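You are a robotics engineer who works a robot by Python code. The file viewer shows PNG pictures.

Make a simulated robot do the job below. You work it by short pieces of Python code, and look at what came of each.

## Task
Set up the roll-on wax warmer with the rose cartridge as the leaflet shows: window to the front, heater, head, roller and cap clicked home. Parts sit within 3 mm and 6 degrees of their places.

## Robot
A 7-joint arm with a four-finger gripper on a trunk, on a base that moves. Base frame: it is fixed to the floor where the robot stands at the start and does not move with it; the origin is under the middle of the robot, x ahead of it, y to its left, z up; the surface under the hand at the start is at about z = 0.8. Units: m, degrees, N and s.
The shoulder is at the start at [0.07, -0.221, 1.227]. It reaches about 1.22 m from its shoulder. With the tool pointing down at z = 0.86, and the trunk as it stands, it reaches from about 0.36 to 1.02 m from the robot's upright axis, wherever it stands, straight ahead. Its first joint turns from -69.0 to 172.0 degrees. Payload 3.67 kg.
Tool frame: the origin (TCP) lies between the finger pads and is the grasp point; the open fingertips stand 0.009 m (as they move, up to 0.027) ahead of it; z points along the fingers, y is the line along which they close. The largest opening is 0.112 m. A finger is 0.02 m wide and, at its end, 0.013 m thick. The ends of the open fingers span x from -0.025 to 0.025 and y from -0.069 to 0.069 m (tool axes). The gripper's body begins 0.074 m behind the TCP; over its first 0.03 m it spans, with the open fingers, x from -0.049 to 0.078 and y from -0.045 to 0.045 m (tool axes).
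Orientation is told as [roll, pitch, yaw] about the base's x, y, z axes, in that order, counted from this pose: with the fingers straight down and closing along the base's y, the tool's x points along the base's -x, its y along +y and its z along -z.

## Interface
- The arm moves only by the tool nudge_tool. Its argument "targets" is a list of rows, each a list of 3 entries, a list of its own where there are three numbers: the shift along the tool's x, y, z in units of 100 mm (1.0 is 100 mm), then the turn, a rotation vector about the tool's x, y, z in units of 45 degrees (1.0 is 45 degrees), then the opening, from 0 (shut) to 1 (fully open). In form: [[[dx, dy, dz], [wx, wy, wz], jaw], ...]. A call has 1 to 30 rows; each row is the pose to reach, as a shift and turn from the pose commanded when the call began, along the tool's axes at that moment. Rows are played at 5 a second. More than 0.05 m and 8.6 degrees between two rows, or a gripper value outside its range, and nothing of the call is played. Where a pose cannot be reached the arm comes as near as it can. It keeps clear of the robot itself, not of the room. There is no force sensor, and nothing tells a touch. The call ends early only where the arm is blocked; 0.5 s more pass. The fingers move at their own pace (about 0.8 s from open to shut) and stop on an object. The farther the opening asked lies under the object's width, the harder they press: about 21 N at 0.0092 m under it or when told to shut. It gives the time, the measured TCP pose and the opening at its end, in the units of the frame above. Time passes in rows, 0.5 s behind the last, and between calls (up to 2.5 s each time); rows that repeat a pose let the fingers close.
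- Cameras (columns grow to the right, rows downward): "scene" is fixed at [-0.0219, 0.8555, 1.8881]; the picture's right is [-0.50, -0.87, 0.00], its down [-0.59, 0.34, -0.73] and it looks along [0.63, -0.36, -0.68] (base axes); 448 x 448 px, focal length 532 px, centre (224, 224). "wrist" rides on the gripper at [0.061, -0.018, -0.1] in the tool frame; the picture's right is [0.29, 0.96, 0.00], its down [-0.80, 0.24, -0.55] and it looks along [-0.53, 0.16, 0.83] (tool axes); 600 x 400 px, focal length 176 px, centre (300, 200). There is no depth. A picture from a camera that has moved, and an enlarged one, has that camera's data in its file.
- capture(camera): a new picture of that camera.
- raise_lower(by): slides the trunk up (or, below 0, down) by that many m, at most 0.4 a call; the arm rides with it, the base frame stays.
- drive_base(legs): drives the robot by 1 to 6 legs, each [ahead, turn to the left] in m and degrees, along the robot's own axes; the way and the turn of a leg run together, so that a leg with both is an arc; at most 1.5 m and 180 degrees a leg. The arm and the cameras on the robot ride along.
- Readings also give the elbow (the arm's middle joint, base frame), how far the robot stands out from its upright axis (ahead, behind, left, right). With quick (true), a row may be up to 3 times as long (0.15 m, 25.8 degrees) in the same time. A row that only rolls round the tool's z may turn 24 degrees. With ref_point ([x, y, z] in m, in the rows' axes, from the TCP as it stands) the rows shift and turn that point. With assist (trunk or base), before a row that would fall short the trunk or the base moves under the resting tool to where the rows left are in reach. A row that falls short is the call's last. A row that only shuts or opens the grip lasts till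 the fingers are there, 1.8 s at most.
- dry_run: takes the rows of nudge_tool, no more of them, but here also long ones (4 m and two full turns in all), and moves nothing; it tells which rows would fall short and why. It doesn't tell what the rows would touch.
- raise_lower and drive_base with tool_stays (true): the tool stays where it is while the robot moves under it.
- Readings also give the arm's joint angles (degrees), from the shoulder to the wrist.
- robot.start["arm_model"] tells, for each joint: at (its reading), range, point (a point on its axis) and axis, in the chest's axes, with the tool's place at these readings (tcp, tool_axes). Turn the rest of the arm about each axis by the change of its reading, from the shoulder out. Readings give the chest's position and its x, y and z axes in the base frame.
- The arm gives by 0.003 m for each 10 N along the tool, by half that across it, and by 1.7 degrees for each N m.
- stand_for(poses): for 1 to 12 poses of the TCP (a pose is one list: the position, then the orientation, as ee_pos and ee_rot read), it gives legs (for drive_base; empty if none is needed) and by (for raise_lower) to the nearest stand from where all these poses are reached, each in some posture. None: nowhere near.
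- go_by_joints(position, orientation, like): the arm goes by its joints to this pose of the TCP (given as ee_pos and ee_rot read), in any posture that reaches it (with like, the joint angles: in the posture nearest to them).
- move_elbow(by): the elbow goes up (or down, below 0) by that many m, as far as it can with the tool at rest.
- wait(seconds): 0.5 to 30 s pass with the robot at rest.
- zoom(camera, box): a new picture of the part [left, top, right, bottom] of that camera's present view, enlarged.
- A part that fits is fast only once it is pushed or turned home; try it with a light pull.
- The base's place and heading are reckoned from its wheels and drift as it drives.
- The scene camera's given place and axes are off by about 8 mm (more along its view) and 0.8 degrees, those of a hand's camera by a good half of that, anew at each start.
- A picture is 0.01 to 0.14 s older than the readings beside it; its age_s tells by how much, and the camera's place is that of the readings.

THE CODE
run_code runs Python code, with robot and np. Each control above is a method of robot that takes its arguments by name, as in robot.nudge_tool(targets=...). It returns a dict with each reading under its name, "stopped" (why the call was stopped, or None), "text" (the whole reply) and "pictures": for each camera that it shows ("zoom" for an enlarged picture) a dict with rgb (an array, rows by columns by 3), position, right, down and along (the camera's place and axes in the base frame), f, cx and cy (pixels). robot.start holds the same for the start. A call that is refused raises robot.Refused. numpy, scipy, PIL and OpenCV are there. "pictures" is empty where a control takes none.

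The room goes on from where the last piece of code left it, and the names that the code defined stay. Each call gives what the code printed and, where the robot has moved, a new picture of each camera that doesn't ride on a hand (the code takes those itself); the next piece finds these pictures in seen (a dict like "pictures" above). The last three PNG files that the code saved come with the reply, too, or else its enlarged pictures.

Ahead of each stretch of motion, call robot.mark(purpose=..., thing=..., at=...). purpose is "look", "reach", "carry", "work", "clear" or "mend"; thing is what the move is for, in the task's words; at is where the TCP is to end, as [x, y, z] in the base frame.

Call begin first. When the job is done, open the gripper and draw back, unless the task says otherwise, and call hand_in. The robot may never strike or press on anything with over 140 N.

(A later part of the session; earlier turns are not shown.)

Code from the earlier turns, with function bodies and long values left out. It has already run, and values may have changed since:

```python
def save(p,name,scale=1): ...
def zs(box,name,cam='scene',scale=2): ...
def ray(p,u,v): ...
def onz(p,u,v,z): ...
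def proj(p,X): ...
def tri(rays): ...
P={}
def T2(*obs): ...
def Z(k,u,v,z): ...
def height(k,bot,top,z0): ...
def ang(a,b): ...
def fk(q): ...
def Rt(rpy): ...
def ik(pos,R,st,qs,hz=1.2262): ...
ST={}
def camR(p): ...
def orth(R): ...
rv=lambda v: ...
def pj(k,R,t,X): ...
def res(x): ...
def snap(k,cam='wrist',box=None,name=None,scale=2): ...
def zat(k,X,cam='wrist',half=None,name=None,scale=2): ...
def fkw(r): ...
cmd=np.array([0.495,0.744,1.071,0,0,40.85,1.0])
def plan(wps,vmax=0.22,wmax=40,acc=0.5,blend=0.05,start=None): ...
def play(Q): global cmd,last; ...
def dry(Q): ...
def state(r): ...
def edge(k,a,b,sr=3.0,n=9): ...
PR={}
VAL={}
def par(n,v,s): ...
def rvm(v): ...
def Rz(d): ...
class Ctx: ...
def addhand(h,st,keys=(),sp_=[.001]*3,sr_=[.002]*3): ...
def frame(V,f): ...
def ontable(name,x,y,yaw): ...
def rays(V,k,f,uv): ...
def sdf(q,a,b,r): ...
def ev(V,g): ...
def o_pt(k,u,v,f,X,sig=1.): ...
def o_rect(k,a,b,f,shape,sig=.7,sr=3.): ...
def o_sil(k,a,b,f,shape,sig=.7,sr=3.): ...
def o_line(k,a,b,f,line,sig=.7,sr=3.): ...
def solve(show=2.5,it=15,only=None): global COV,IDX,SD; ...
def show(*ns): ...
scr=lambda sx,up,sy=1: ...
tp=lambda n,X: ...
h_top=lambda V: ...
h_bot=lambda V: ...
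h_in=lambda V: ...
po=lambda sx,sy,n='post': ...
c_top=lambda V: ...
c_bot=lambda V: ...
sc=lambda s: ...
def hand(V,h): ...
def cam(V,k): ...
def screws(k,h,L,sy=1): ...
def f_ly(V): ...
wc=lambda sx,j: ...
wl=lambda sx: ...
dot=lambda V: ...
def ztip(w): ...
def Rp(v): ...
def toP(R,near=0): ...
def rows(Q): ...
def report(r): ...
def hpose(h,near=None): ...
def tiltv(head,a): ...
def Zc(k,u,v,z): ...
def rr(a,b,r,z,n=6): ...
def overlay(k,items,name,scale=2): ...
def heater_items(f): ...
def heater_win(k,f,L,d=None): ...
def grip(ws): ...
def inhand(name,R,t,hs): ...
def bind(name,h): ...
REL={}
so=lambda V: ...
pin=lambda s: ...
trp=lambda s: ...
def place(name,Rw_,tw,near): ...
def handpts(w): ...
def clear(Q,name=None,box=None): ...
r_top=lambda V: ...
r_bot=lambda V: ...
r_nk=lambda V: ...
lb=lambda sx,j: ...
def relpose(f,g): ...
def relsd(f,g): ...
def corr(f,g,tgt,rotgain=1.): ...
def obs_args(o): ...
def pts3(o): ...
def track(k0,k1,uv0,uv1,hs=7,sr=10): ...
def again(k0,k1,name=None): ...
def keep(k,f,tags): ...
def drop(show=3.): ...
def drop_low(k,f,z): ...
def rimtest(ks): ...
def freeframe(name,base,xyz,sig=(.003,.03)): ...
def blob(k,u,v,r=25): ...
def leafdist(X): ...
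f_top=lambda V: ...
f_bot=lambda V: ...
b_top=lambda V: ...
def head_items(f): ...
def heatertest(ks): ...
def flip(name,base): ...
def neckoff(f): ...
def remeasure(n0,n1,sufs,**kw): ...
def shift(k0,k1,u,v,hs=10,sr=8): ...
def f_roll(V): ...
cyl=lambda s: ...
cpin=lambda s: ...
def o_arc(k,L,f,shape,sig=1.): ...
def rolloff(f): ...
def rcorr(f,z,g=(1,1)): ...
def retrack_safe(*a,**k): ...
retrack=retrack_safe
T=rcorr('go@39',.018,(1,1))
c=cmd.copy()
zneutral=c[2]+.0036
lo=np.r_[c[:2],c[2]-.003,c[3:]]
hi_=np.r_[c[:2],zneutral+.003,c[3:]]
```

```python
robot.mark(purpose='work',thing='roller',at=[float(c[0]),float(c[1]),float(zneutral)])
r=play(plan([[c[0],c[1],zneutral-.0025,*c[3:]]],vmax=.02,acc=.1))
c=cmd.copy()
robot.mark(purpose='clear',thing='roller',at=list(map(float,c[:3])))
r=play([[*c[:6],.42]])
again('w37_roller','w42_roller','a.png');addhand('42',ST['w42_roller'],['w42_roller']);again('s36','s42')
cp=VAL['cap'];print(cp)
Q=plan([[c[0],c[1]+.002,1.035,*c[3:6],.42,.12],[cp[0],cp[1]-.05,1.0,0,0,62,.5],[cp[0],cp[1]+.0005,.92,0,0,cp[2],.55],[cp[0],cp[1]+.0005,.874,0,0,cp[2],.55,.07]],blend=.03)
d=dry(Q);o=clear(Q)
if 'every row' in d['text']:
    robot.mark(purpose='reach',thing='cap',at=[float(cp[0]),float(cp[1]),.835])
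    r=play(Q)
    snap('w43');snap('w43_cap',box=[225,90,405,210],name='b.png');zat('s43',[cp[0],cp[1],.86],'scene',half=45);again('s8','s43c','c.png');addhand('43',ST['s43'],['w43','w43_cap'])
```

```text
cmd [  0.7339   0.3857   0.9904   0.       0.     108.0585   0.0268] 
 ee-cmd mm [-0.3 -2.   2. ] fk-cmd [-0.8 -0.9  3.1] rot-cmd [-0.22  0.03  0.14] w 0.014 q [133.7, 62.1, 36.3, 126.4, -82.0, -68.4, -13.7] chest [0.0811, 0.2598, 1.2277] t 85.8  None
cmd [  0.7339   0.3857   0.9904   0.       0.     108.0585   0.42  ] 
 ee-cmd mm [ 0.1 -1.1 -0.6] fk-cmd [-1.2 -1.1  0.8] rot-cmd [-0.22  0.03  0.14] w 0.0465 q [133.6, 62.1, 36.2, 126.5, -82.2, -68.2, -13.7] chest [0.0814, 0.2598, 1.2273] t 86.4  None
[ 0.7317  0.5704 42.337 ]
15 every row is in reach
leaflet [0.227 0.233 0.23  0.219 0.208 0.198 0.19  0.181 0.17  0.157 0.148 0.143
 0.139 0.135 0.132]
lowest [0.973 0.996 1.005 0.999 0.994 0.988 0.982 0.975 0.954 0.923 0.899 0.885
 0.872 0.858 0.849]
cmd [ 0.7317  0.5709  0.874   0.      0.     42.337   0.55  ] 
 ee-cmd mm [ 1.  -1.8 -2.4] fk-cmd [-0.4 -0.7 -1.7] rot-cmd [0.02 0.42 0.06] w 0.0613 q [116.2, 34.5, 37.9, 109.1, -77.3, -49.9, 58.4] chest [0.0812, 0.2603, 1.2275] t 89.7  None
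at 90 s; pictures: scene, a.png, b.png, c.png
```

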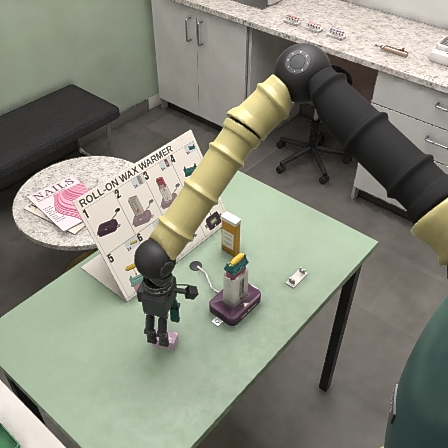

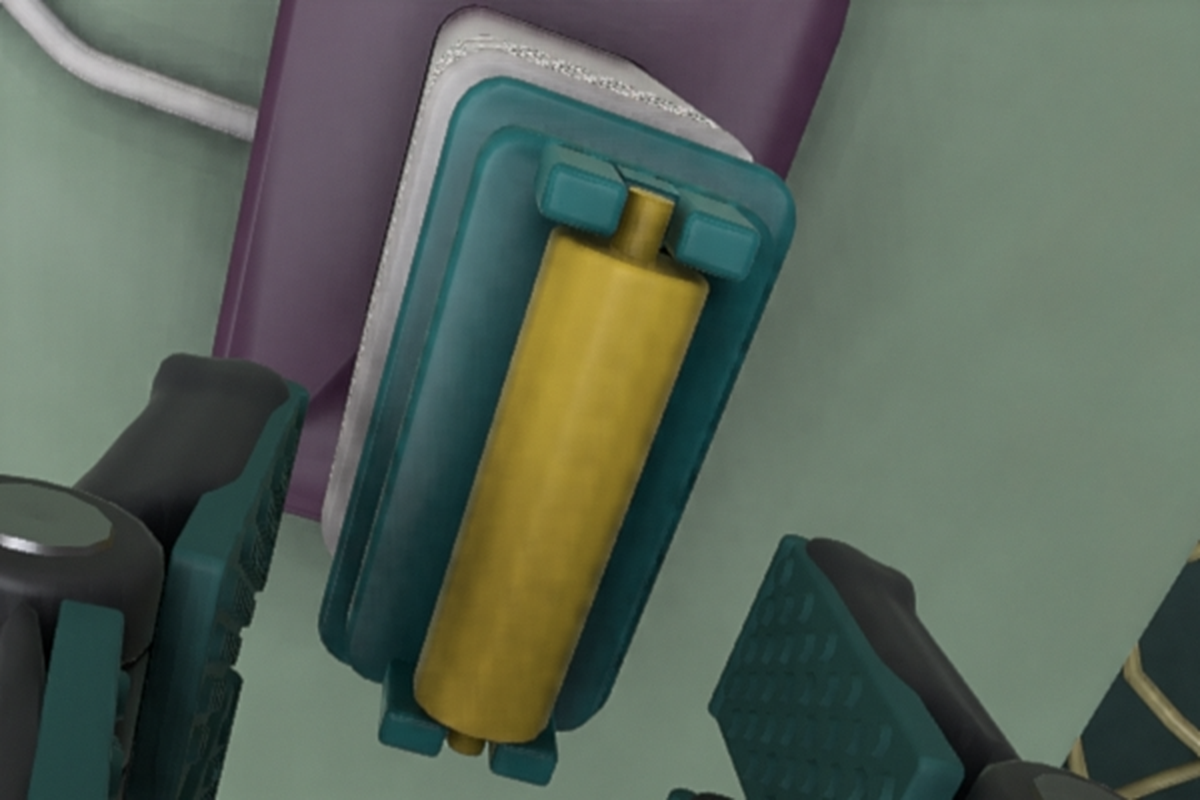

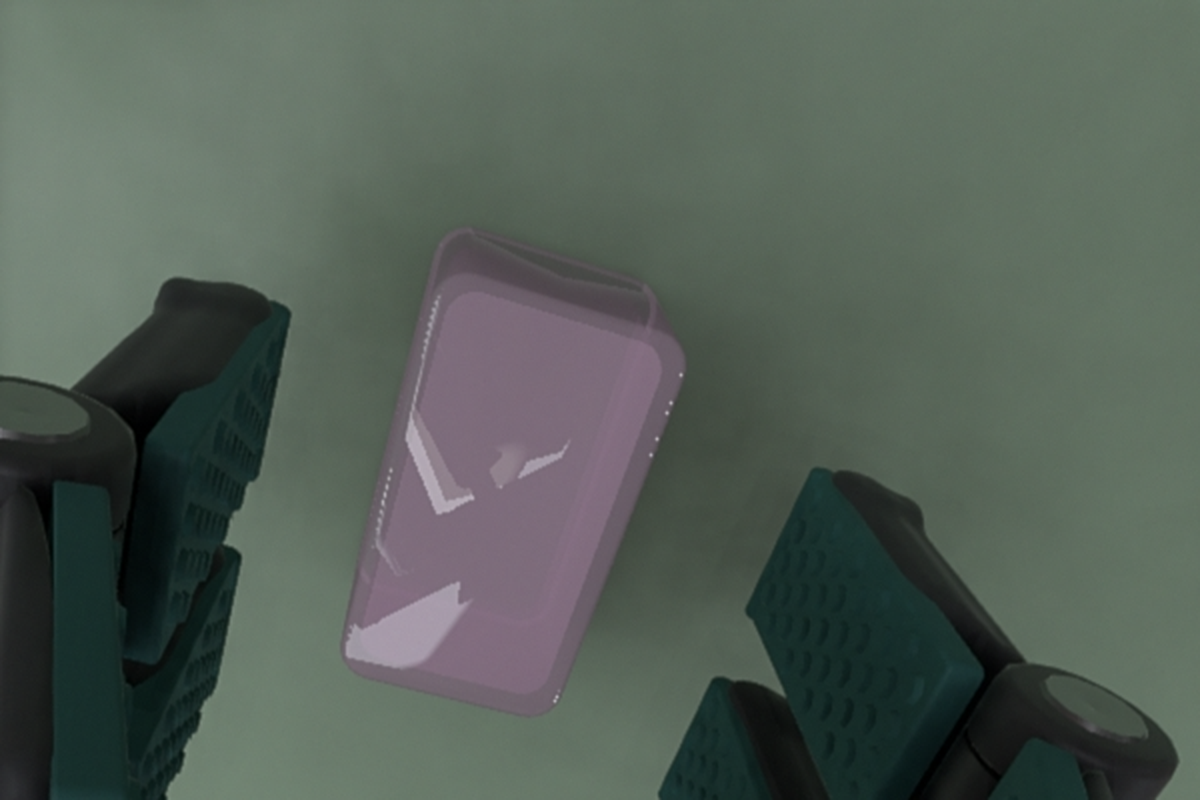

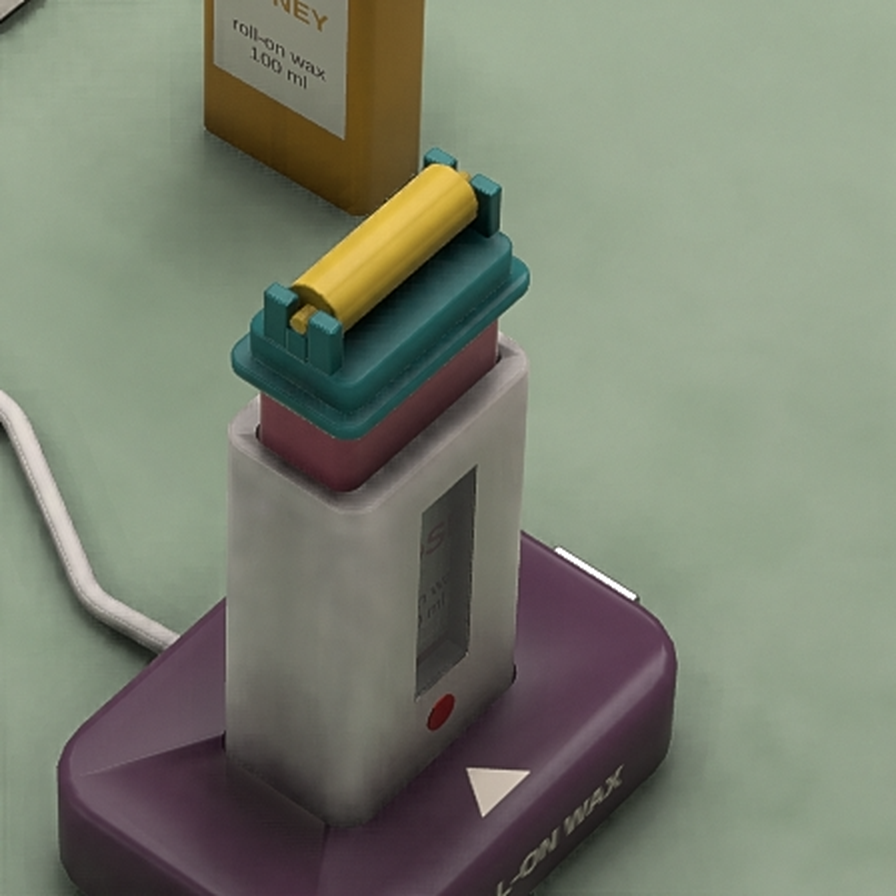

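```python
k='w43_cap'
o_rect(k,(490,230),(630,274),'cap',c_bot,1.5);o_rect(k,(432,265),(385,480),'cap',c_bot,1.5);o_rect(k,(680,390),(563,690),'cap',c_top,1);o_rect(k,(370,680),(520,714),'cap',c_top,1)
freeframe('hd3','hs',VAL['hd2'][:3],(.001,.006));flip('hdT','hd3');f='hdT'
k='w42_roller'
o_pt(k,581,199,f,po(-1,-1),2);o_pt(k,715,245,f,po(-1,1),2);o_pt(k,409,734,f,po(1,-1),2.5);o_pt(k,522,764,f,po(1,1),2.5)
o_rect(k,(535,83),(755,163),f,f_top,1.5);o_rect(k,(447,125),(322,610),f,f_bot,1.5);o_rect(k,(792,245),(610,700),f,f_top,1.5);o_rect(k,(500,11),(620,53),'base',so,1.5);o_rect(k,(434,45),(405,165),'base',so,1.5)
k='s43c'
for u,v,sx,sy in [(280,292,1,-1),(324,320,1,1),(439,156,-1,-1),(484,183,-1,1)]: o_pt(k,u,v,f,po(sx,sy),.8)
o_rect(k,(244,378),(330,433),f,f_bot,1);o_rect(k,(370,432),(520,296),f,f_bot,1)
solve(it=5);show('cap','cd','hd2','hd3','hb');print(relpose('cap','H43'));off=hpose('43')-cmd[:6];print(off)
print([shift('s33c','s43c',u,v) for u,v in [(245,365),(520,280),(441,712)]])
cp=VAL['cap'];G=np.r_[cp[:2],VAL['zt'][0]+.008+.0265,0,0,cp[2]];gc=G-off*.5;print(gc)
robot.mark(purpose='reach',thing='cap',at=list(map(float,G[:3])))
r=play(plan([[*gc,.55]],vmax=.05,acc=.15))
snap('w44_cap',box=[225,100,405,220],name='b.png');again('s43','s44','c.png');addhand('44',ST['s44'],['w44_cap'])
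```

```text
iters 5 rms 0.53 1409
  res 628 w37_base hdS pt [874. 687.] [ 0.9 -2.5]
cap [ 0.7317  0.5703 42.4158] +- [0.0003 0.0003 0.2416]
cd [0.0595 0.0332 0.0053 0.0294] +- [0.0003 0.0004 0.0016 0.0005]
hd2 [-0.0005 -0.0005  0.1358 -0.004  -0.0005 -0.0043] +- [0.0001 0.0001 0.0003 0.0037 0.0035 0.0026]
hd3 [-0.0004 -0.0001  0.136  -0.0038  0.0002 -0.0021] +- [0.0003 0.0003 0.0004 0.0049 0.0045 0.0034]
hb [0.054  0.0272 0.004 ] +- [0.002  0.0006 0.001 ]
(array([0.0001, 0.0004, 0.0717]), array([179.69  ,   0.2893, 179.9729]))
[ 0.0009 -0.0008 -0.0022  0.0337  0.4227  0.0524]
[(array([-0.16, -0.75]), 0.99), (array([-0.25, -0.69]), 0.99), (array([-0.  , -0.03]), 0.99)]
[ 0.7313  0.5707  0.8358 -0.0169 -0.2114 42.3896]
cmd [ 0.7313  0.5707  0.8358 -0.0169 -0.2114 42.3896  0.55  ] 
 ee-cmd mm [-0.2 -0.2 -0.7] fk-cmd [-0.7  0.2 -0. ] rot-cmd [ 0.14 -0.08 -0.09] w 0.0613 q [113.4, 33.3, 37.1, 108.3, -80.6, -47.5, 60.8] chest [0.0822, 0.2601, 1.2256] t 91.2  None
at 91 s; pictures: scene, b.png, c.png
```

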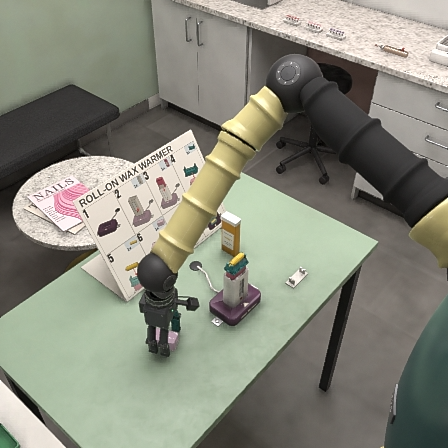

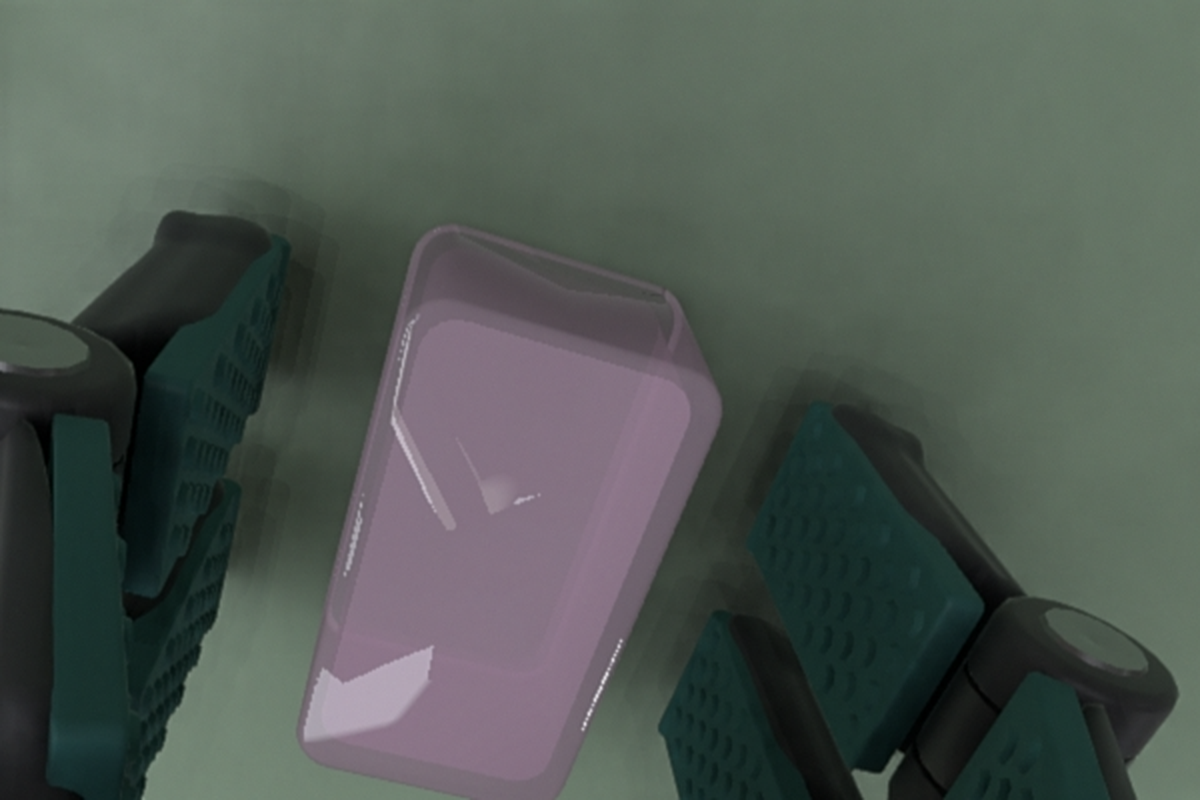

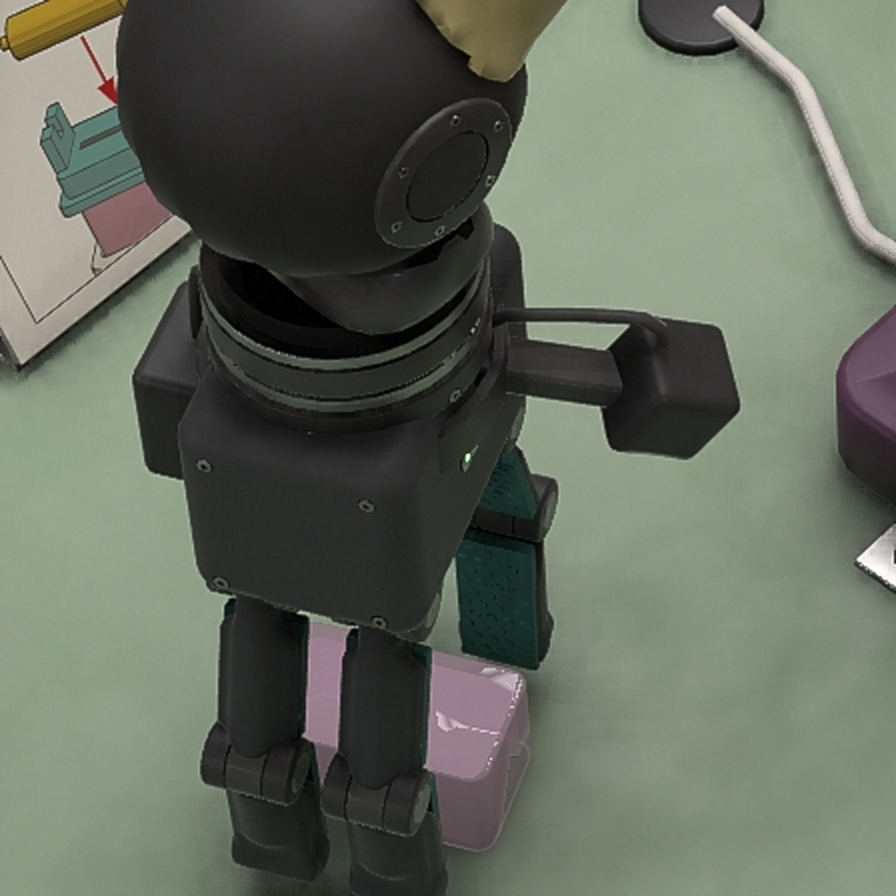

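```python
k='w44_cap'
o_rect(k,(475,227),(655,282),'cap',c_bot,1.5);o_rect(k,(408,270),(335,570),'cap',c_bot,1.5);o_rect(k,(717,435),(572,775),'cap',c_top,1);o_rect(k,(330,768),(450,794),'cap',c_top,1);o_sil(k,(684,312),(714,380),'cap',c_top,1.5)
screws('s44','H44',[(204,466),(365,506),(220,583),(379,622)])
solve(it=4);print(relpose('cap','H44'))
r=grip([.040,.032,.022])
again('w44_cap','w45_cap','b.png');again('s43','s45','c.png');addhand('45',ST['s45'],['w45_cap'])
```

```text
iters 3 rms 0.53 1427
(array([-0.0004, -0.0009,  0.035 ]), array([-179.9363,   -0.2851,  179.8954]))
cmd [ 0.7313  0.5707  0.8358 -0.0169 -0.2114 42.3896  0.1964] 
 ee-cmd mm [ 0.  -0.6 -0.7] fk-cmd [-0.6 -0.2 -0.4] rot-cmd [ 0.22 -0.01 -0.09] w 0.0342 q [113.4, 33.3, 37.0, 108.3, -80.6, -47.4, 60.7] chest [0.082, 0.2602, 1.2258] t 93.0  None
at 93 s; pictures: scene, b.png, c.png
```

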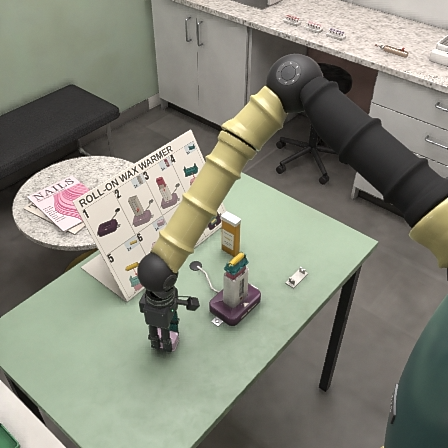

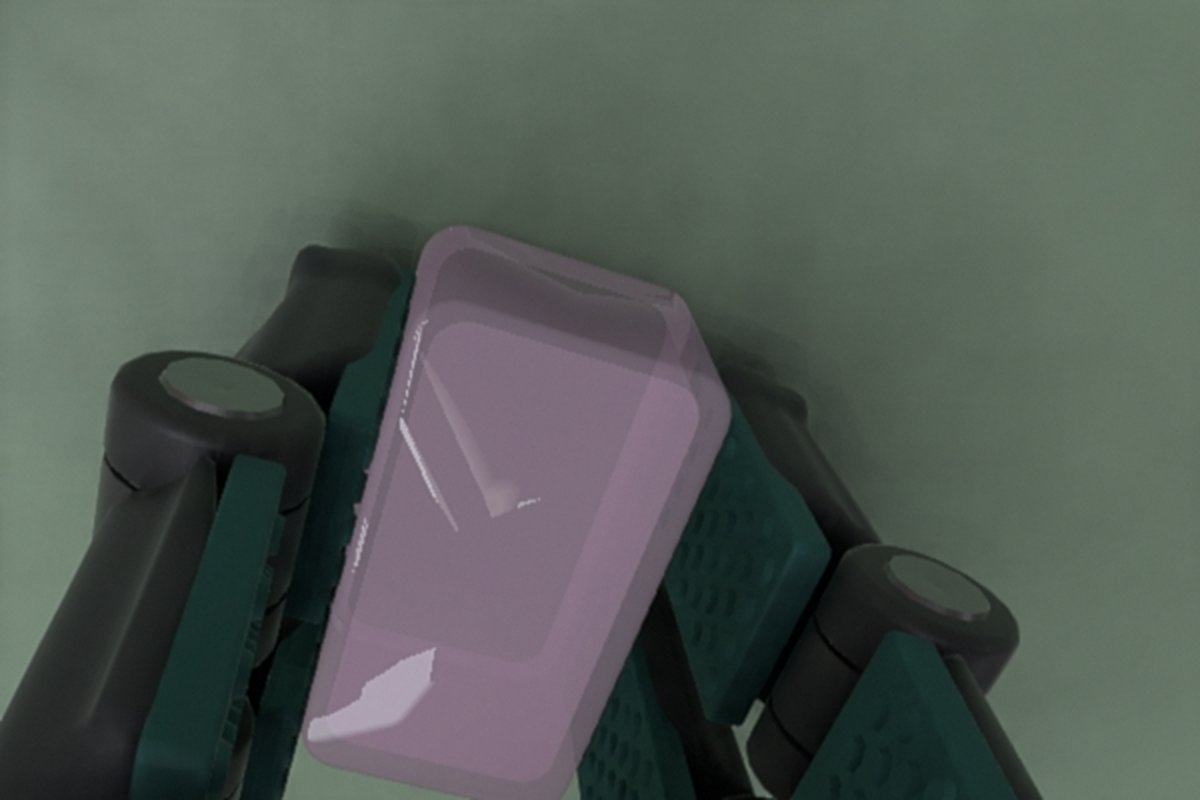

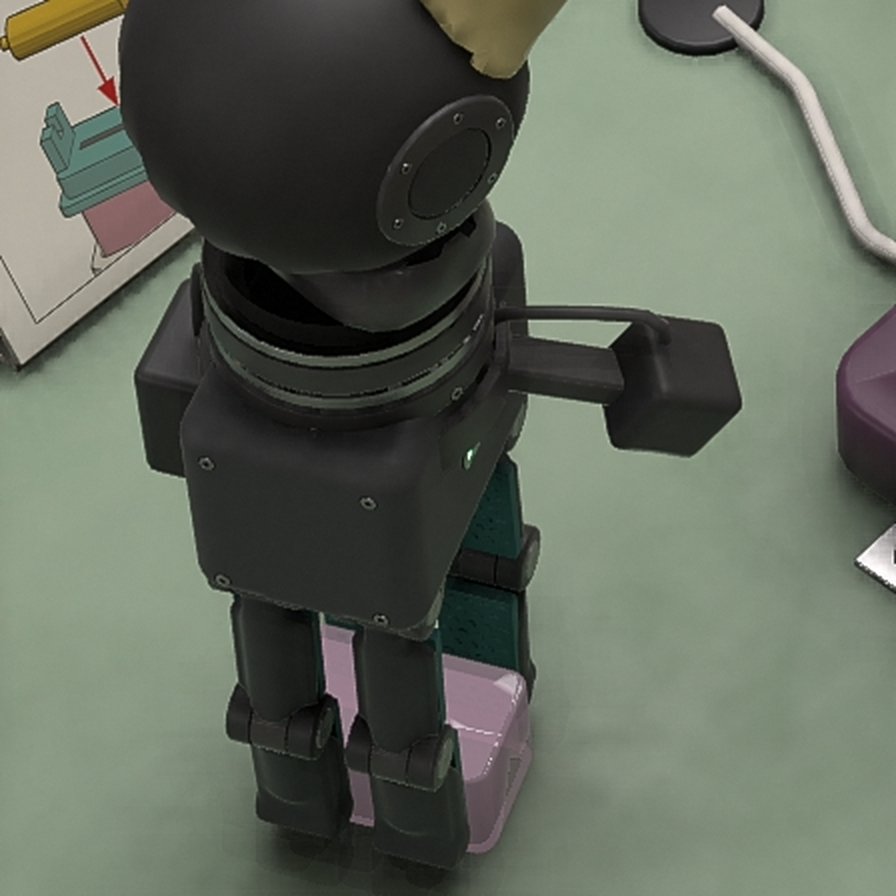

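```python
Rh,th=hand(VAL,'44');Rl,tl=frame(VAL,'cap');inhand('gc',Rh.T@Rl,Rh.T@(tl-th),['45']);PR['gc']=(np.zeros(6),np.array([.001]*3+[.008]*3))
k='w45_cap';f='gc@45'
o_rect(k,(482,228),(660,283),f,c_bot,1.5);o_rect(k,(725,438),(582,770),f,c_top,1);o_rect(k,(335,769),(450,794),f,c_top,1);o_sil(k,(692,312),(718,368),f,c_top,1.5)
screws('s45','H45',[(206,463),(367,503),(222,580),(381,619)]);o_rect('s45',(448,657),(505,669),f,c_top,1);o_rect('s45',(502,830),(527,770),f,c_bot,1)
solve(it=4);print(REL['gc'](VAL))
R_,t_=frame(VAL,'hdT');j=cmd[6]
T=place('gc',Rz(VAL['base'][2]),t_+[0,0,.033],108);T[:3]+=[-.0003,.0005,0];print(T)
Qc=plan([[cmd[0],cmd[1]-.003,.92,*cmd[3:6],j,.15],[.735,.50,1.04,0,0,70,j],[T[0],T[1],1.055,*T[3:],j],[*T,j,.05]],blend=.04)
d=dry(Qc);print(np.round(Qc[:,:3],3))
if 'every row' in d['text']:
    robot.mark(purpose='carry',thing='cap',at=list(map(float,T[:3]-[0,0,.03])))
    r=play(Qc)
    snap('w46');snap('w46_cap',box=[245,100,395,200],name='b.png');snap('w46_base',box=[255,60,355,127],name='a.png')
    zat('s46',[.742,.362,1.005],'scene',half=40,name='c.png');addhand('46',ST['s46'],['w46','w46_cap','w46_base']);bind('gc','46')
```

```text
iters 3 rms 0.52 1447
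(array([[-1.    , -0.0013, -0.0057],
       [-0.0013,  1.    , -0.0004],
       [ 0.0057, -0.0004, -1.    ]]), array([-0.0003,  0.    ,  0.035 ]))
[  0.7413   0.3625   1.0183   0.3178   0.0788 108.1324]
16 every row is in reach
[[0.731 0.57  0.845]
 [0.731 0.569 0.872]
 [0.731 0.567 0.902]
 [0.732 0.559 0.933]
 [0.733 0.54  0.969]
 [0.734 0.521 1.003]
 [0.735 0.5   1.031]
 [0.736 0.474 1.043]
 [0.737 0.445 1.046]
 [0.739 0.417 1.049]
 [0.74  0.389 1.052]
 [0.741 0.37  1.053]
 [0.741 0.363 1.045]
 [0.741 0.362 1.036]
 [0.741 0.362 1.026]
 [0.741 0.362 1.018]]
cmd [  0.7413   0.3625   1.0183   0.3178   0.0788 108.1324   0.1964] 
 ee-cmd mm [ 1.3 -1.5  1. ] fk-cmd [ 1.5 -0.8 -0.6] rot-cmd [-0.1  -0.11  0.07] w 0.0342 q [138.2, 66.2, 35.7, 126.9, -80.7, -72.7, -16.7] chest [0.0824, 0.2604, 1.2241] t 96.7  None
at 97 s; pictures: scene, b.png, a.png, c.png
```

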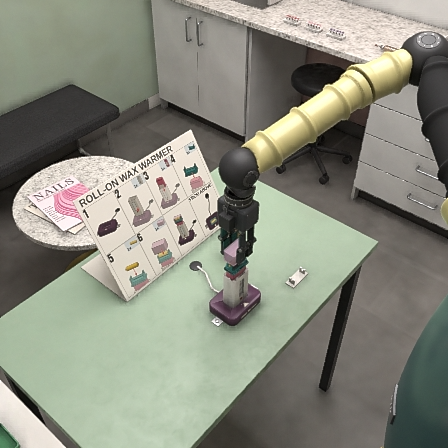

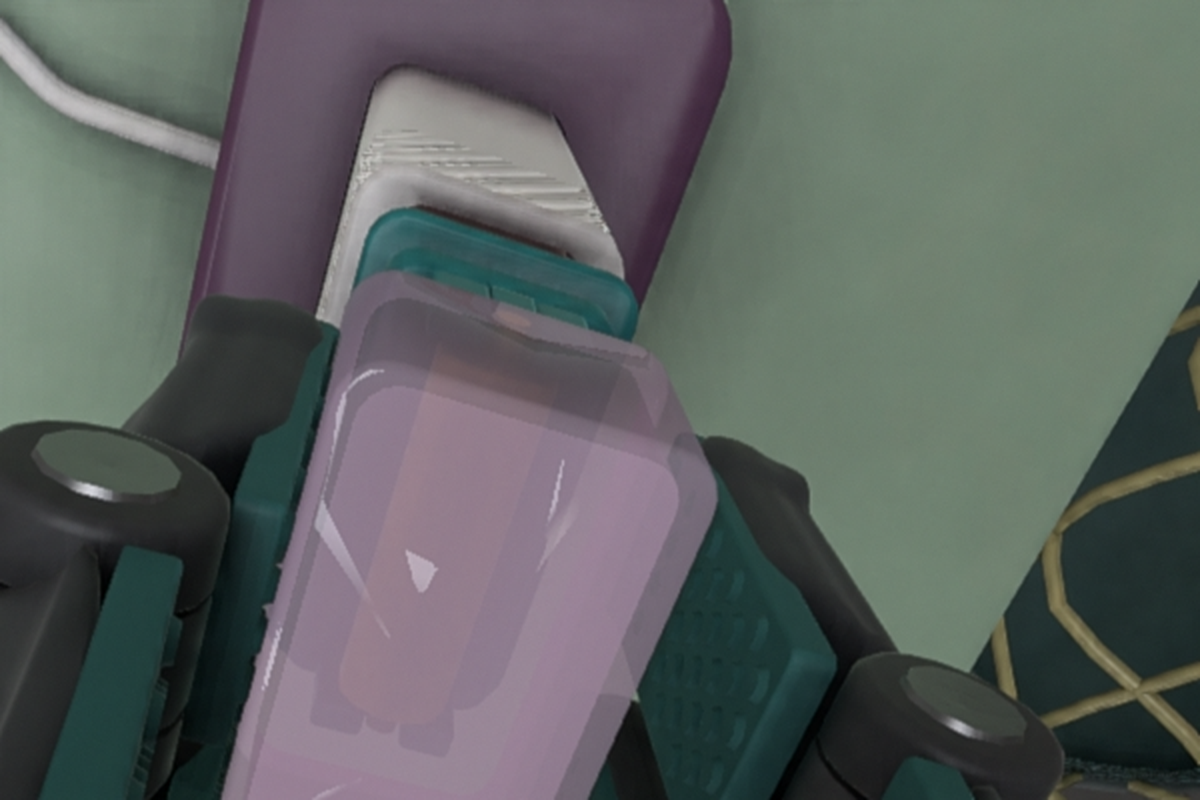

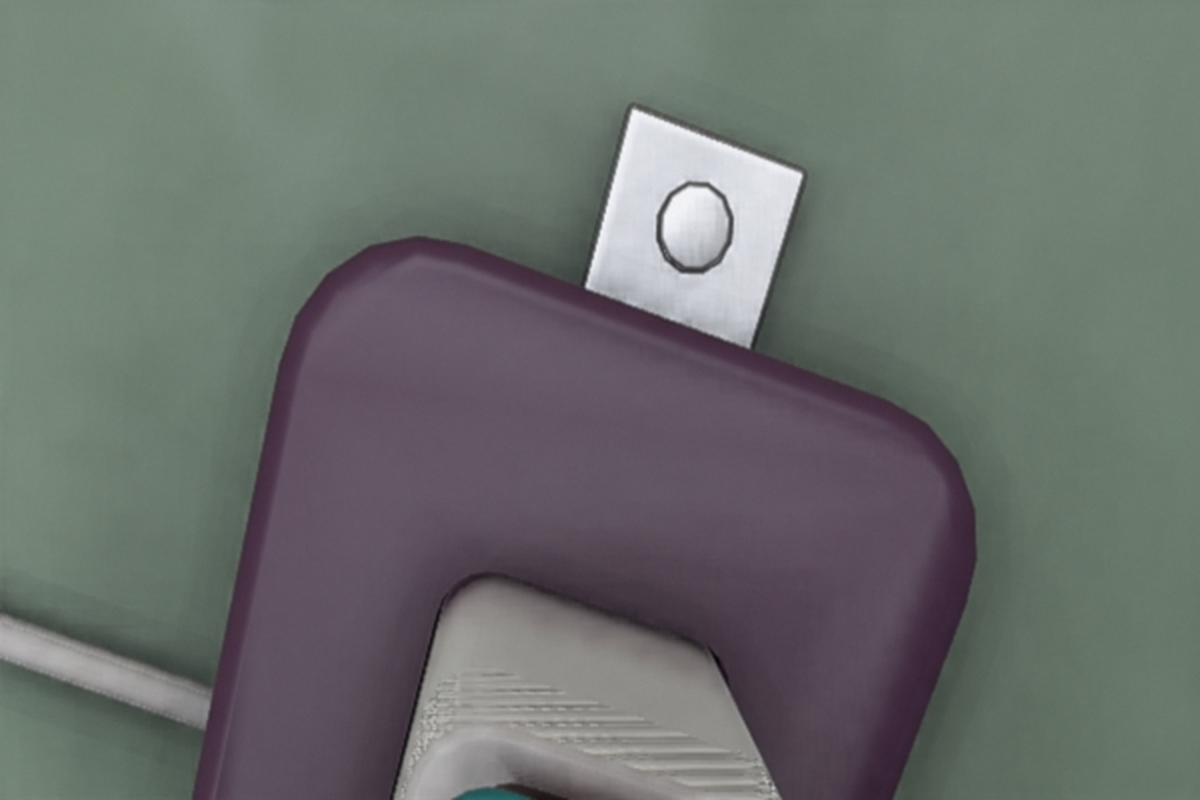

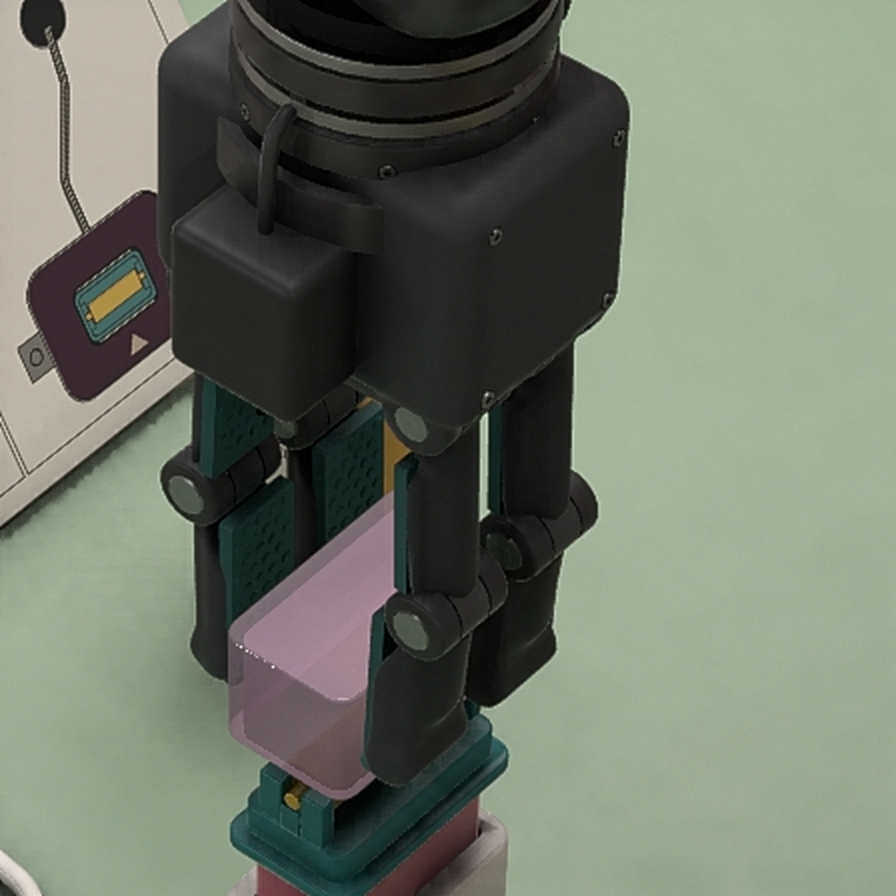

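```python
k='w46_base';o_pt(k,631,103,'base',po(-1,-1,'tab'),1.5);o_pt(k,807,173,'base',po(-1,1,'tab'),1.5);o_pt(k,695,227,'base',sc(-1),1.5)
k='w46_cap';f='gc@46'
o_rect(k,(420,272),(630,341),f,c_bot,1.5);o_rect(k,(710,520),(595,785),f,c_top,1.5);o_rect(k,(435,212),(610,271),'hdT',f_bot,1.5);o_rect(k,(368,240),(355,280),'hdT',f_bot,2);o_sil(k,(565,130),(605,220),'hs',h_top,1)
k='s46';screws(k,'H46',[(495,236),(619,137),(488,400),(608,299)])
o_rect(k,(245,616),(385,497),f,c_top,1);o_rect(k,(240,745),(325,795),f,c_bot,1);o_sil(k,(229,640),(229,725),f,c_top,1)
solve(it=4);print(relpose(f,'hdT'),relsd(f,'hdT'),hpose('46')-cmd[:6])
```

```text
iters 3 rms 0.52 1477
(array([-0.0005, -0.0007,  0.033 ]), array([-0.2607,  0.21  ,  0.1809])) [0.0003 0.0003 0.0005 0.4904 0.4589 0.3225] [ 0.0012 -0.0007  0.0002 -0.1212 -0.0628  0.0506]
at 97 s; pictures: none, as the robot has not moved
```

```python
T=corr('gc@46','hdT',[-.0001,-.0002,.0265],0);print(T)
robot.mark(purpose='carry',thing='cap',at=list(map(float,T[:3]-[0,0,.0235])))
r=play([np.r_[T[:2],(T[2]+cmd[2])/2,T[3:],cmd[6]],[*T,cmd[6]]])
remeasure('46','47',['s%s','w%s_cap','w%s_base']);print(relpose('gc@47','hdT'));save(P['w47_cap'],'a.png',2);save(P['s47'],'b.png',2)
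```

```text
[  0.7406   0.3627   1.0117   0.3178   0.0788 108.1324]
cmd [  0.7406   0.3627   1.0117   0.3178   0.0788 108.1324   0.1964] 
 ee-cmd mm [ 0.6 -1.6 -1.2] fk-cmd [-0.  -1.3 -1.5] rot-cmd [-0.   -0.08  0.07] w 0.0342 q [137.7, 66.1, 35.3, 127.2, -81.4, -71.9, -16.3] chest [0.0824, 0.2601, 1.2241] t 97.3  None
iters 4 rms 0.99 14
iters 4 rms 0.76 30
  res 740 w47_base base pt [678. 228.] [ 2.3 -2.8]
dropped 1
iters 3 rms 0.34 28
hand-cmd [ 0.0001 -0.0016 -0.0008 -0.0807 -0.0228  0.0473]
(array([-0.0006,  0.0011,  0.0254]), array([-0.2353,  0.1591,  0.1779]))
at 97 s; pictures: scene, a.png, b.png
```

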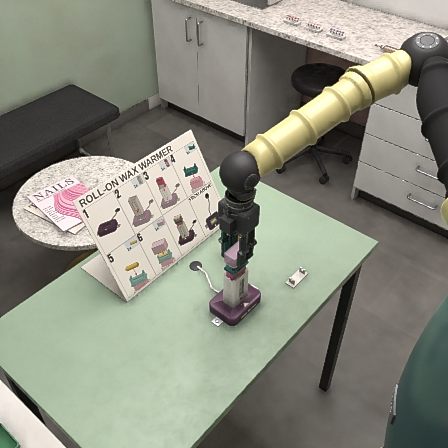

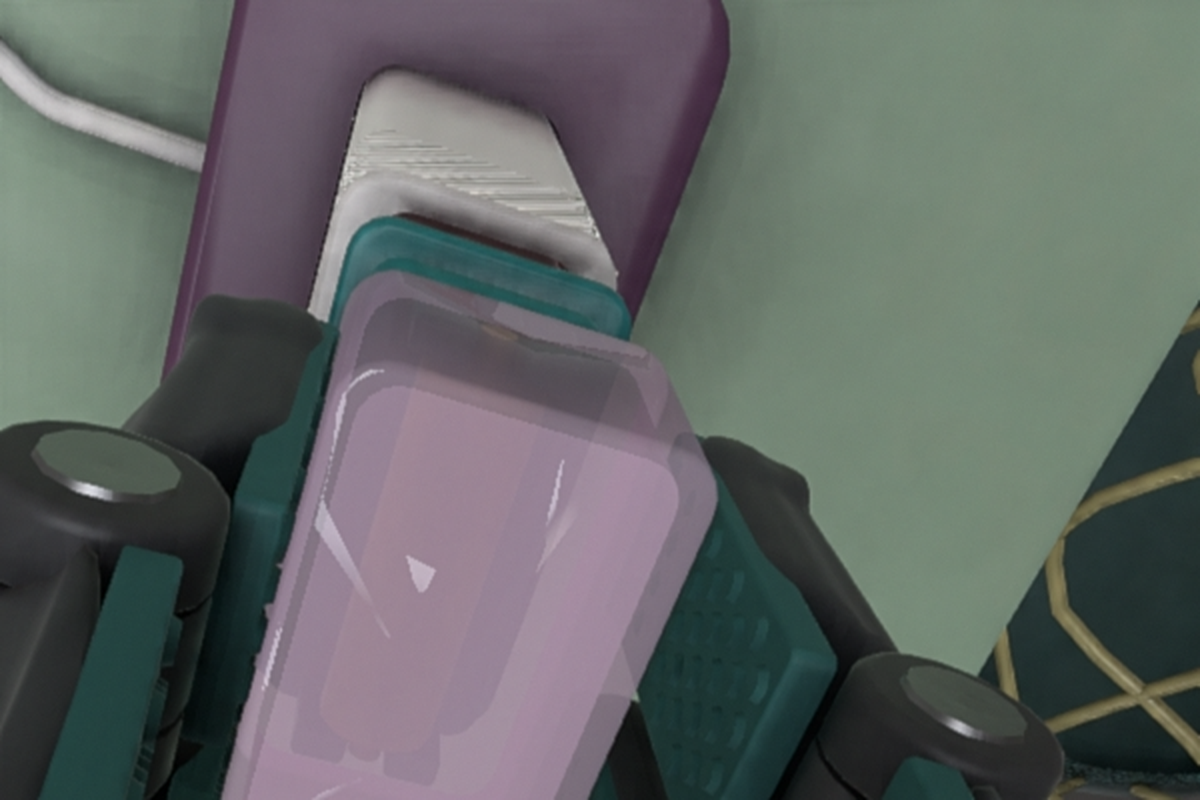

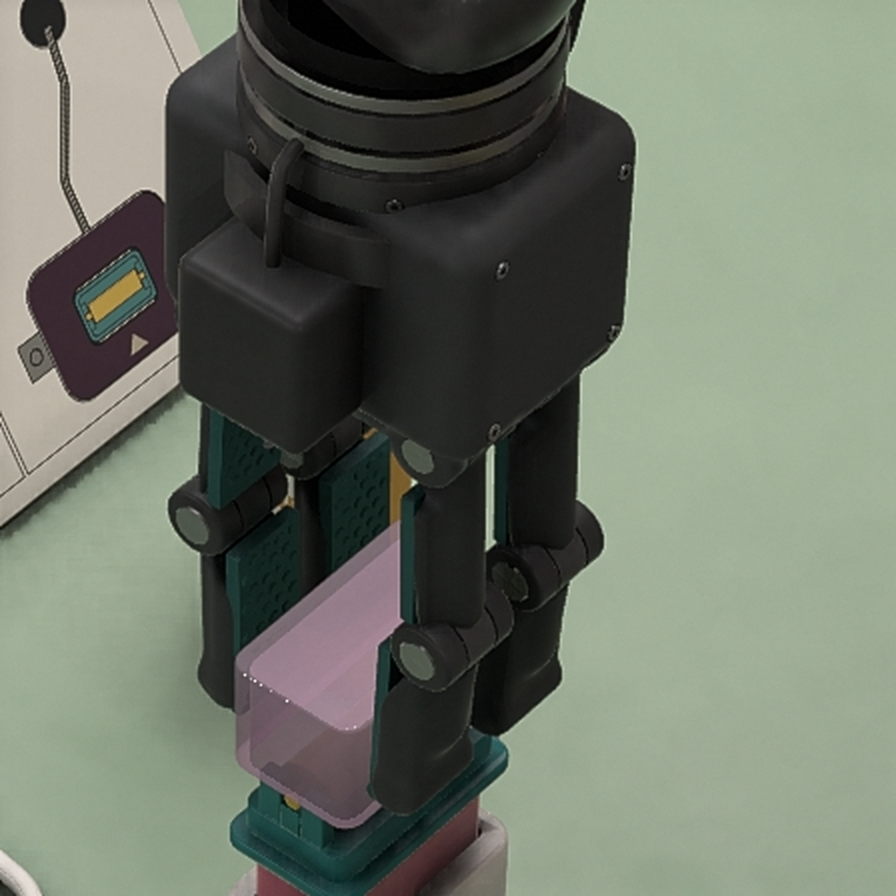

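```python
T=corr('gc@47','hdT',[-.0001,.0002,.0254],0);print(T)
r=play([[*T,cmd[6]]])
remeasure('47','48',['s%s','w%s_cap','w%s_base']);t_,a_=relpose('gc@48','hdT');print(t_,a_)
if abs(t_[0])<.0005:
    T=corr('gc@48','hdT',[0,0,.0140],0);print(T)
    r=play(plan([[*T,cmd[6]]],vmax=.02,acc=.15))
    remeasure('48','49',['s%s','w%s_cap','w%s_base']);print(relpose('gc@49','hdT'));save(P['w49_cap'],'a.png',2);save(P['s49'],'b.png',2)
```

```text
[  0.7414   0.3634   1.0117   0.3178   0.0788 108.1324]
cmd [  0.7414   0.3634   1.0117   0.3178   0.0788 108.1324   0.1964] 
 ee-cmd mm [ 0.2 -1.3 -1.3] fk-cmd [-0.5 -0.8 -1.3] rot-cmd [-0.1  -0.11  0.07] w 0.0342 q [137.6, 66.0, 35.4, 127.1, -81.3, -71.8, -16.2] chest [0.0824, 0.2603, 1.2241] t 97.7  None
iters 3 rms 0.43 12
iters 2 rms 0.33 28
dropped 0
iters 1 rms 0.33 28
hand-cmd [-0.0003 -0.0012 -0.0011 -0.1079 -0.0584  0.0581]
[0.0004 0.0005 0.0251] [-0.2607  0.196   0.1884]
[  0.7419   0.3632   1.0006   0.3178   0.0788 108.1324]
cmd [  0.7419   0.3632   1.0006   0.3178   0.0788 108.1324   0.1964] 
 ee-cmd mm [ 0.4 -0.6  1. ] fk-cmd [ 0.1  0.2 -1.6] rot-cmd [-0.13 -0.02  0.07] w 0.0342 q [136.6, 65.5, 34.9, 126.9, -82.1, -70.7, -16.0] chest [0.0826, 0.2602, 1.224] t 98.8  None
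iters 3 rms 0.48 12
iters 3 rms 0.48 28
dropped 0
iters 1 rms 0.48 28
hand-cmd [ 0.0004 -0.     -0.0009 -0.1667 -0.0015  0.0401]
(array([ 0.0008, -0.001 ,  0.0142]), array([-0.1883,  0.2342,  0.1706]))
at 99 s; pictures: scene, a.png, b.png
```

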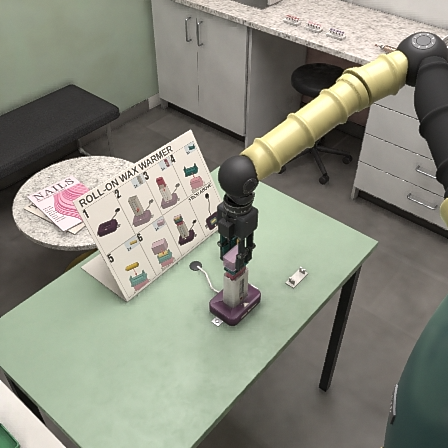

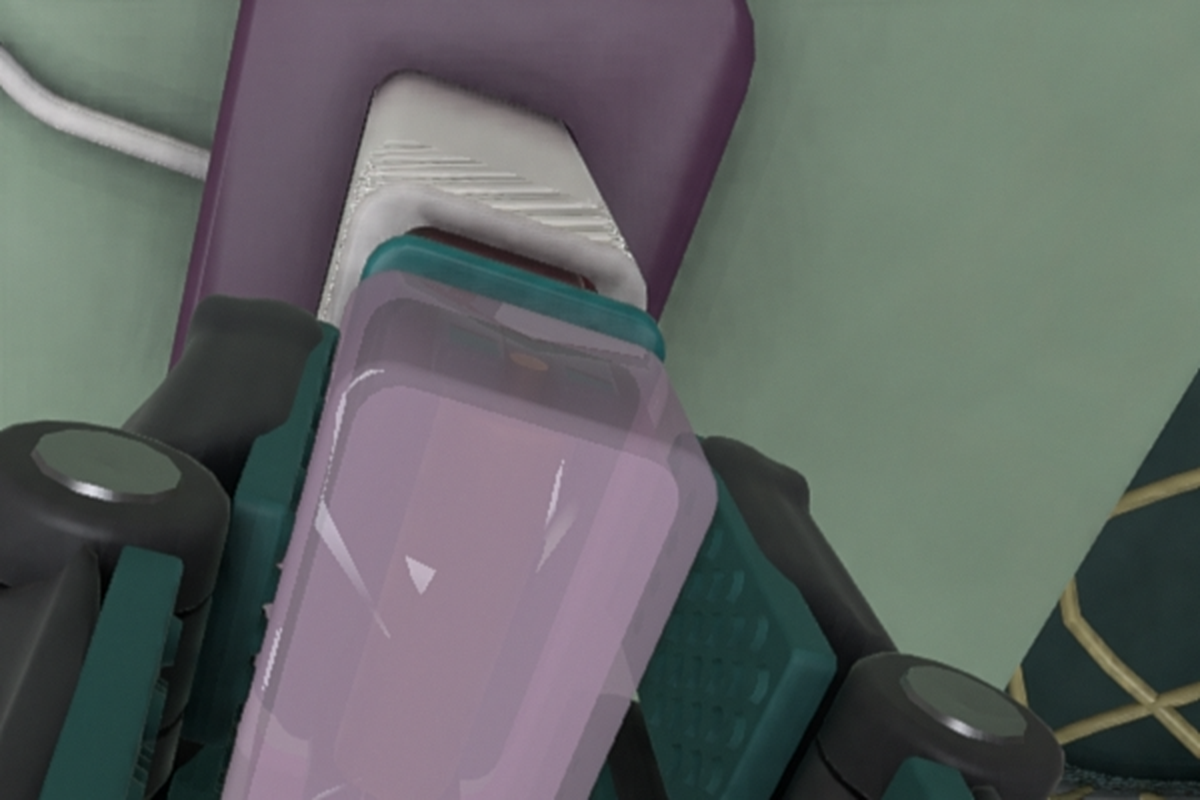

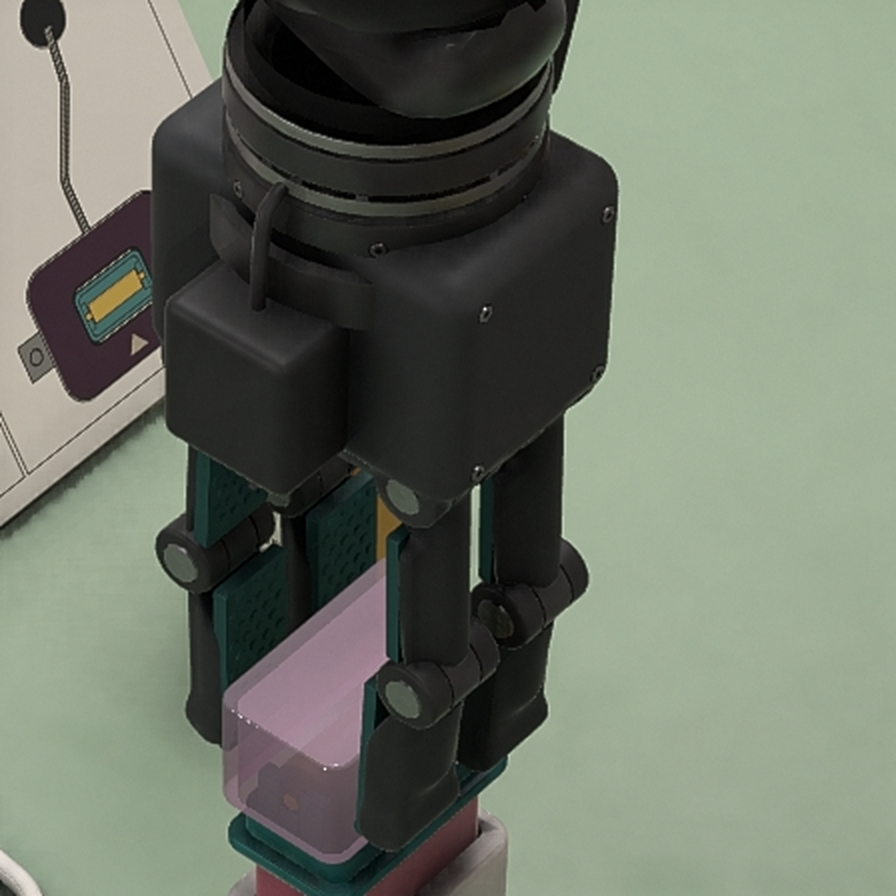

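```python
T=corr('gc@49','hdT',[0.0001,0,.0133],0);print(T)
r=play([[*T,cmd[6]]])
remeasure('49','50',['s%s','w%s_cap','w%s_base']);t_,a_=relpose('gc@50','hdT');print(t_,a_)
if np.abs(t_[:2]).max()<.00045:
    T=corr('gc@50','hdT',[0,0,.0002],0);print(T)
    robot.mark(purpose='work',thing='cap',at=list(map(float,T[:3]+[0,0,.003])))
    r=play([np.r_[T[:2],cmd[2]+(T[2]-cmd[2])*s_,T[3:],cmd[6]] for s_ in(.3,.6,.85,1)])
    remeasure('50','51',['s%s','w%s_cap','w%s_base']);print(relpose('gc@51','hdT'));save(P['w51_cap'],'a.png',2);again('s8','s51c','b.png')
```

```text
[  0.7412   0.3622   0.9997   0.3178   0.0788 108.1324]
cmd [  0.7412   0.3622   0.9997   0.3178   0.0788 108.1324   0.1964] 
 ee-cmd mm [0.1 0.5 0.5] fk-cmd [ 0.3  0.2 -0.4] rot-cmd [-0.   -0.08  0.07] w 0.0342 q [136.8, 65.8, 34.8, 127.1, -82.3, -70.7, -15.9] chest [0.0825, 0.2603, 1.224] t 99.4  None
iters 3 rms 0.37 12
iters 2 rms 0.3 28
dropped 0
iters 1 rms 0.3 28
hand-cmd [-0.0003  0.0001 -0.0001 -0.0796 -0.0571  0.0495]
[0.0004 0.0005 0.0142] [-0.2682  0.1687  0.18  ]
at 99 s; pictures: scene, 320_zoom.png, 321_zoom.png, 322_zoom.png
```

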